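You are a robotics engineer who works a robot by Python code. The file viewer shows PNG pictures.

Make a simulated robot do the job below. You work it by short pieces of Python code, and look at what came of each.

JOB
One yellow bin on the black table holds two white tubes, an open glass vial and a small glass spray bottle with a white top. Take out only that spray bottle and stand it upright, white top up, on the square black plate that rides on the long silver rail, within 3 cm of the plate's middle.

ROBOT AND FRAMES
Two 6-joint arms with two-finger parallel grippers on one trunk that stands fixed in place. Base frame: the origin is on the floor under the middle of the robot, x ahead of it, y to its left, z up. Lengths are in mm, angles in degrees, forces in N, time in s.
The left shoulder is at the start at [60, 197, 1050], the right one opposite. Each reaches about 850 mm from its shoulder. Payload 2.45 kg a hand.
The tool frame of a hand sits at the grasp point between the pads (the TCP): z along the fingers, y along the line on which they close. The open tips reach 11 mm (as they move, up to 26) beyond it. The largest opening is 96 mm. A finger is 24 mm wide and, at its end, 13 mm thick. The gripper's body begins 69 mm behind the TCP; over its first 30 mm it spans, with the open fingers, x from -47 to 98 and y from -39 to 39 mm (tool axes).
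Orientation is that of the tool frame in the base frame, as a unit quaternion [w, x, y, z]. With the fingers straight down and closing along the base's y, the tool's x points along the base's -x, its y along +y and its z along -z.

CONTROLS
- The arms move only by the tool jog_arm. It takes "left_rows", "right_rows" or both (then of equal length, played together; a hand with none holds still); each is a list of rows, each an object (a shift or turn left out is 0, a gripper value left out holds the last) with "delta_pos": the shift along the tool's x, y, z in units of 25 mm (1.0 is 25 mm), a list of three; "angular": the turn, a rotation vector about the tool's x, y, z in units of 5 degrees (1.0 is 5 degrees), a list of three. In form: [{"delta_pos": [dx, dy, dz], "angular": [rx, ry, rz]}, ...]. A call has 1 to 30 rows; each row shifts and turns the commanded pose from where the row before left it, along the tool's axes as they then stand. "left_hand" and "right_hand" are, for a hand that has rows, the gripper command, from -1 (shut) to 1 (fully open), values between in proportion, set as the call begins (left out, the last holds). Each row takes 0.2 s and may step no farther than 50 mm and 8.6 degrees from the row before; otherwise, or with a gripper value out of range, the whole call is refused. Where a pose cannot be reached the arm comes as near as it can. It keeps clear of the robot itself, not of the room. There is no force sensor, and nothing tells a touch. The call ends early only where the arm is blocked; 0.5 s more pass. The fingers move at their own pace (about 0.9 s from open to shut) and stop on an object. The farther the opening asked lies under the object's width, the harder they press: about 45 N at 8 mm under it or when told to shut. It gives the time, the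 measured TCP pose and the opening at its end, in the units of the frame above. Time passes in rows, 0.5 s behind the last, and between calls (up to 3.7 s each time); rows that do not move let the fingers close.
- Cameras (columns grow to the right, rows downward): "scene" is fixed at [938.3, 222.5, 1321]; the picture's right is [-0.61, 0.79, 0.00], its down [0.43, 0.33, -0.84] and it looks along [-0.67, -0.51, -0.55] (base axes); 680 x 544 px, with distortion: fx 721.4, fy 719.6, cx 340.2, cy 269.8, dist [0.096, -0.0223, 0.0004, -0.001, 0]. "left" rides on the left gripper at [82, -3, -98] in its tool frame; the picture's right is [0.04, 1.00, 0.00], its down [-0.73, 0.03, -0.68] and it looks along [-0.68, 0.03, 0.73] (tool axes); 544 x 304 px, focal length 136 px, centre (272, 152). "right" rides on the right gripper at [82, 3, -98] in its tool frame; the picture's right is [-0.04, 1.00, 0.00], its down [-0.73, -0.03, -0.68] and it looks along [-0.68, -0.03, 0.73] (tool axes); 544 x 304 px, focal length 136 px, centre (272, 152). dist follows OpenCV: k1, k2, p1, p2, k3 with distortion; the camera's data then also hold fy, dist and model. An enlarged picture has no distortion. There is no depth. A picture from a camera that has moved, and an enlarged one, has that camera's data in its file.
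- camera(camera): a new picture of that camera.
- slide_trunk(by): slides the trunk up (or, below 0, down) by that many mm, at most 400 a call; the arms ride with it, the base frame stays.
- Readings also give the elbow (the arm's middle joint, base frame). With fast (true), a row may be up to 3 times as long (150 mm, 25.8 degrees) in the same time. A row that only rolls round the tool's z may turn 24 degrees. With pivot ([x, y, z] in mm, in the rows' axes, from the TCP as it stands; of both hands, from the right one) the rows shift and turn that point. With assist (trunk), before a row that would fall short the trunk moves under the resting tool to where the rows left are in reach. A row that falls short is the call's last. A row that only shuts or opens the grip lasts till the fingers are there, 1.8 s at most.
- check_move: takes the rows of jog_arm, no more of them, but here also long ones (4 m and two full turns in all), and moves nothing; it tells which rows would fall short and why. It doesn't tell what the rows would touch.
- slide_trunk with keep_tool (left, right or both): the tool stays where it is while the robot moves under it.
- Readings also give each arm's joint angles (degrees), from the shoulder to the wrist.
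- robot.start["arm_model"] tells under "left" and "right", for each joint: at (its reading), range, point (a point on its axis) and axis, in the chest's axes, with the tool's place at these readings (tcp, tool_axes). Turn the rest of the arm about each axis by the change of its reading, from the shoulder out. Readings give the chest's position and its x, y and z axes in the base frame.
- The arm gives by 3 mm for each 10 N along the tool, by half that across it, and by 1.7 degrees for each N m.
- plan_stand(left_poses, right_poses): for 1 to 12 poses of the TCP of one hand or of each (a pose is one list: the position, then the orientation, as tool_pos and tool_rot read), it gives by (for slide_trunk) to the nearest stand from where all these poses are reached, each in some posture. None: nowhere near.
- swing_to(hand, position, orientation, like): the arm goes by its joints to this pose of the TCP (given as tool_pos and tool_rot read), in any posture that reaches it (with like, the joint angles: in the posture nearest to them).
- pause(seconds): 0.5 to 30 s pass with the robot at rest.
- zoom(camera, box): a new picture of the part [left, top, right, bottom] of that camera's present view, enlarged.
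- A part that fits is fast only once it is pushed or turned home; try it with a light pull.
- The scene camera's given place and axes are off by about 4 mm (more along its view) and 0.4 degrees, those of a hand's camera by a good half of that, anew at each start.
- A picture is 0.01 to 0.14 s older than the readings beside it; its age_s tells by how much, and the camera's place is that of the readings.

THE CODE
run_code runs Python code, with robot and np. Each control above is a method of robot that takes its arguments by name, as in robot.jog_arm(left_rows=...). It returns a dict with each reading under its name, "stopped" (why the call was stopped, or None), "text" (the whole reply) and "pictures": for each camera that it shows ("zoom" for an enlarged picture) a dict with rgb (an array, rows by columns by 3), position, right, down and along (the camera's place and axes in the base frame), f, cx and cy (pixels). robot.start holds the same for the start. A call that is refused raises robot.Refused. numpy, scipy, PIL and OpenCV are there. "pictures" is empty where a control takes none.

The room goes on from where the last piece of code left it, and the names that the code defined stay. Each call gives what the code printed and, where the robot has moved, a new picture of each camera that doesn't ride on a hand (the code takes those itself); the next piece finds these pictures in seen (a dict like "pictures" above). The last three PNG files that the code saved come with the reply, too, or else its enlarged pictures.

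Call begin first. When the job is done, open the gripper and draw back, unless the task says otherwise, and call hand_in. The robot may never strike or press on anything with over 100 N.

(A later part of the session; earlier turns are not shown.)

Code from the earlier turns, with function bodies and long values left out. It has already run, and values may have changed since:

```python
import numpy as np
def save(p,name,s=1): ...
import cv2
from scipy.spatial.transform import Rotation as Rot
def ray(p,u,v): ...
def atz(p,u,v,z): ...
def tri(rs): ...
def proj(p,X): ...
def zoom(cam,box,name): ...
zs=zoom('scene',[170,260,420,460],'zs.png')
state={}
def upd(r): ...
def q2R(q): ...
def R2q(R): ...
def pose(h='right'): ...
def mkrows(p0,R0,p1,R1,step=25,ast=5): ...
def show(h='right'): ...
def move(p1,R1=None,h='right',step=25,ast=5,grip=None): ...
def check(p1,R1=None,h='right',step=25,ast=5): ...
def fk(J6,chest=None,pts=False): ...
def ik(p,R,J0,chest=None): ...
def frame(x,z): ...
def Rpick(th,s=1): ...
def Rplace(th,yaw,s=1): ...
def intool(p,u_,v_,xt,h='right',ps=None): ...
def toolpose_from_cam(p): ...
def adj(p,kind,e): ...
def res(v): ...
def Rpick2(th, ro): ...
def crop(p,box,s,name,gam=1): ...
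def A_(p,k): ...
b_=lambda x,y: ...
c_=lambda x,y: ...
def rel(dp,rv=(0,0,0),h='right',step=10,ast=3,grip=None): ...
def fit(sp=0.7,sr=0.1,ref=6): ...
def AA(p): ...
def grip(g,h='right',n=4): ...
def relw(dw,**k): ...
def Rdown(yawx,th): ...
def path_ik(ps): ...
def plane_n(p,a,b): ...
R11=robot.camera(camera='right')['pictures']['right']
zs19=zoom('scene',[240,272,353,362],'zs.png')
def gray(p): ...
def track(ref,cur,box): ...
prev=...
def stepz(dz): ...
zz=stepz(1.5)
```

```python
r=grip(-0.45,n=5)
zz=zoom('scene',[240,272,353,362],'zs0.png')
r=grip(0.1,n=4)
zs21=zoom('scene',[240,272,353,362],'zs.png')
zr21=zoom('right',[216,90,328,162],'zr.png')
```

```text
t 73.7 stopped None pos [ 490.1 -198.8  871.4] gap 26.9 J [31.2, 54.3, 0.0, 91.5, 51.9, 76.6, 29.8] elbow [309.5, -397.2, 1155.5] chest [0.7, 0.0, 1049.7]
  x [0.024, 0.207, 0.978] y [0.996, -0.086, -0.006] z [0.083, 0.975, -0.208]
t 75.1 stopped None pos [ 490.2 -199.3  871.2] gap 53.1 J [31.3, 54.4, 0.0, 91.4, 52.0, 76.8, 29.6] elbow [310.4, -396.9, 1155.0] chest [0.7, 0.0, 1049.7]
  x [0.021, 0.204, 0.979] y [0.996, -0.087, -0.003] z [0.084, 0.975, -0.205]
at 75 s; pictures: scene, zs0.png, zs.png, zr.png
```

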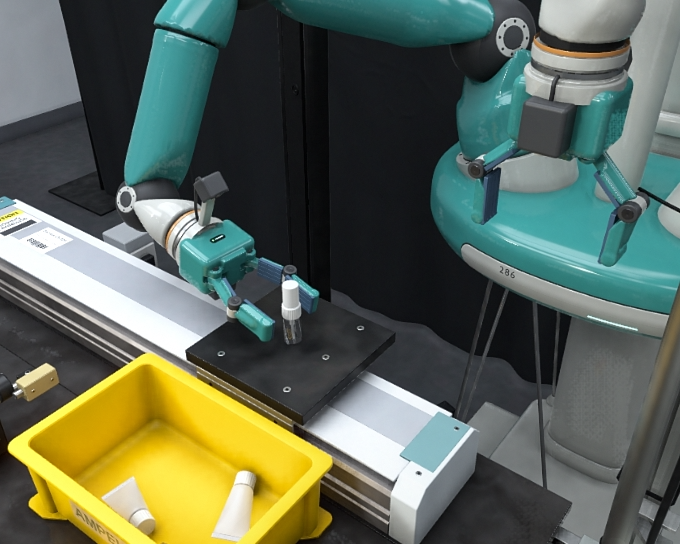

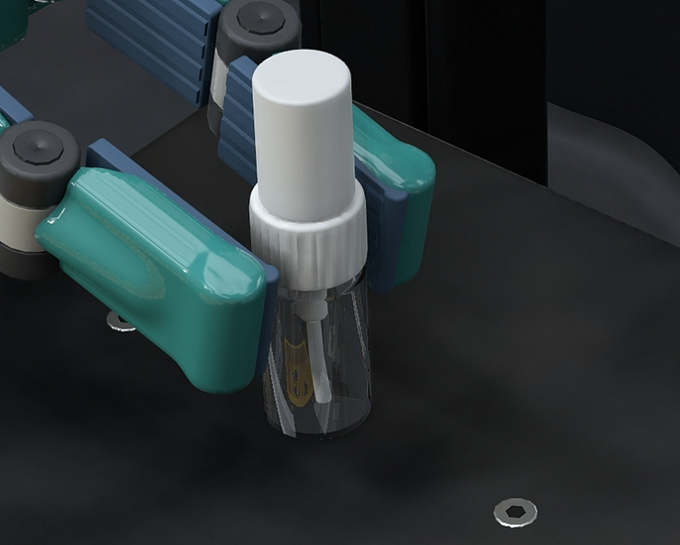

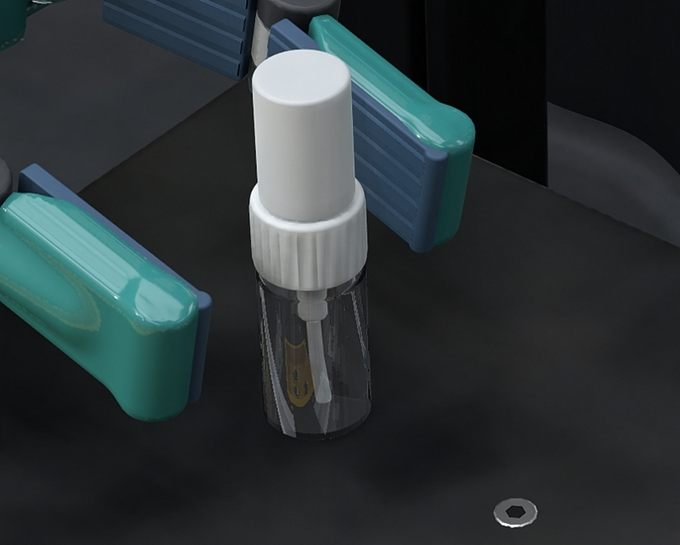

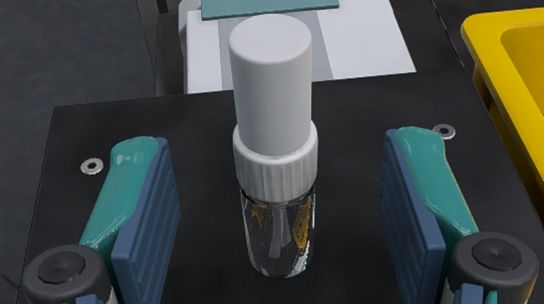

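```python
r=rel([6,0,-55],step=8)
print(check([480,-290,1010],Rplace(45,85)))
r=move([480,-290,1010],Rplace(45,85),step=15,ast=3,grip=1)
r=upd(robot.pause(seconds=3))
zs22=zoom('scene',[170,250,420,450],'zs.png')
zs23=zoom('scene',[0,340,340,544],'zs2.png')
R12=robot.camera(camera='right')['pictures']['right'];save(R12,'r.png',2)
zz=robot.zoom(camera='scene',box=[240,272,353,362])['pictures']['zoom']
print('cap drift px',track(zs21,zz,(262,45,345,140)))
B=atz(AA(zz),318,406,833.6);mid=np.mean([atz(AA(zs),*uv,833.6) for uv in [(311,63),(612,198),(359,424),(42,246)]],0)
print('base',B,'middle',mid,'off',np.linalg.norm(B-mid))
```

```text
t 76.9 stopped None pos [ 486.6 -251.2  887.6] gap 53.1 J [35.8, 52.6, 0.0, 86.1, 47.8, 83.5, 33.3] elbow [291.1, -413.1, 1156.4] chest [0.6, -0.1, 1049.7]
  x [0.022, 0.203, 0.979] y [0.996, -0.088, -0.004] z [0.085, 0.975, -0.204]
every row is in reach
t 79.7 stopped None pos [ 479.6 -291.  1012.2] gap 95.7 J [25.4, 25.2, 0.0, 90.0, 24.9, 73.7, 59.8] elbow [217.7, -364.0, 1294.8] chest [0.5, 0.0, 1049.7]
  x [0.057, 0.707, 0.705] y [0.996, -0.089, 0.009] z [0.069, 0.701, -0.71]
cap drift px [-0.23  0.13]
base [ 491.01 -177.77  833.6 ] middle [ 493.65 -176.11  833.6 ] off 3.1175619201467675
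at 83 s; pictures: scene, zs.png, zs2.png, r.png
```

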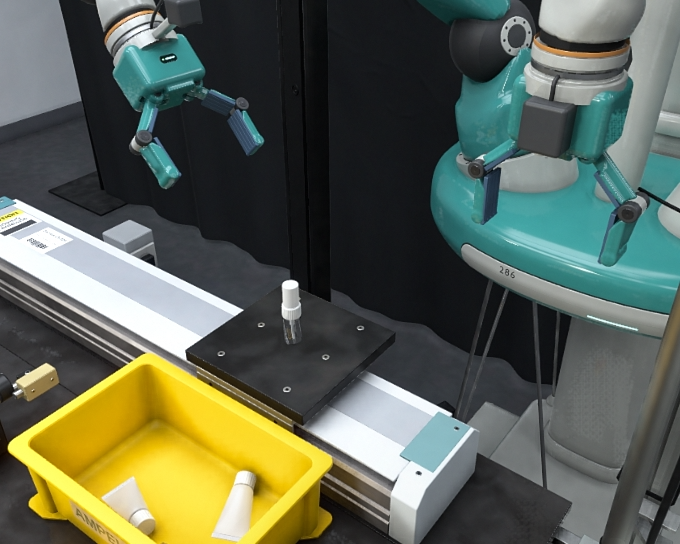

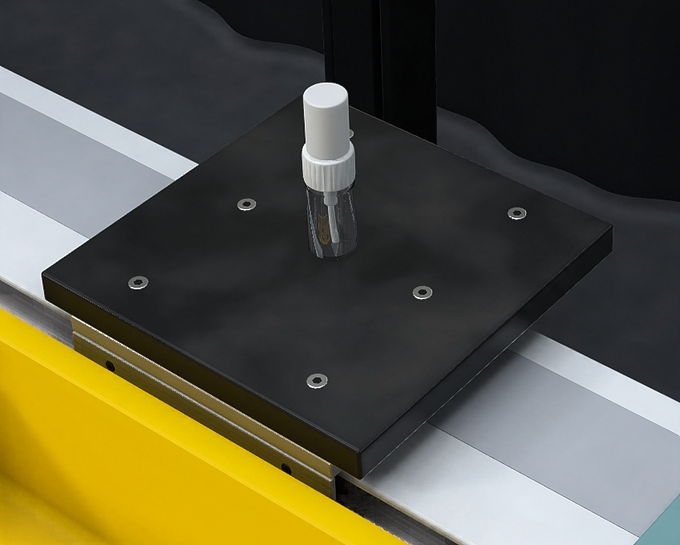

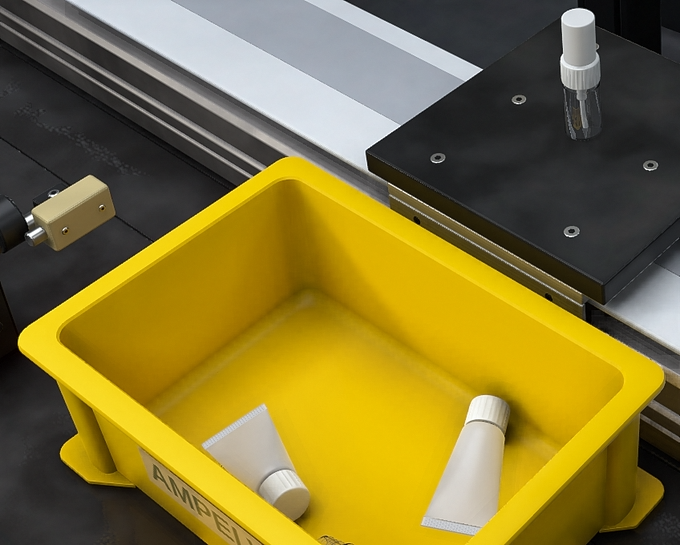

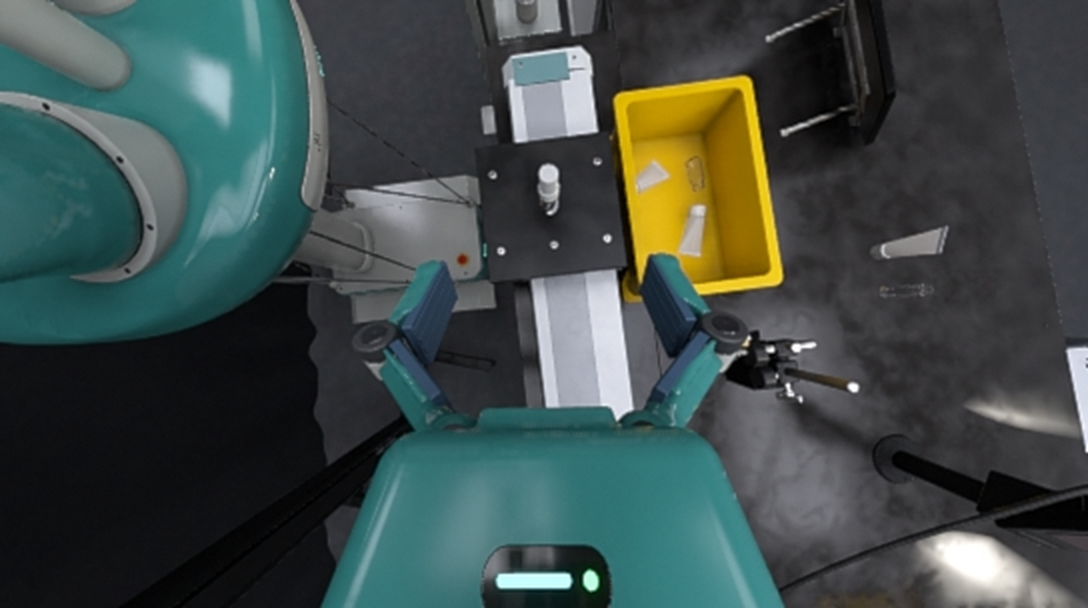

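Request:
hand_in()

```text
Handed in.
```

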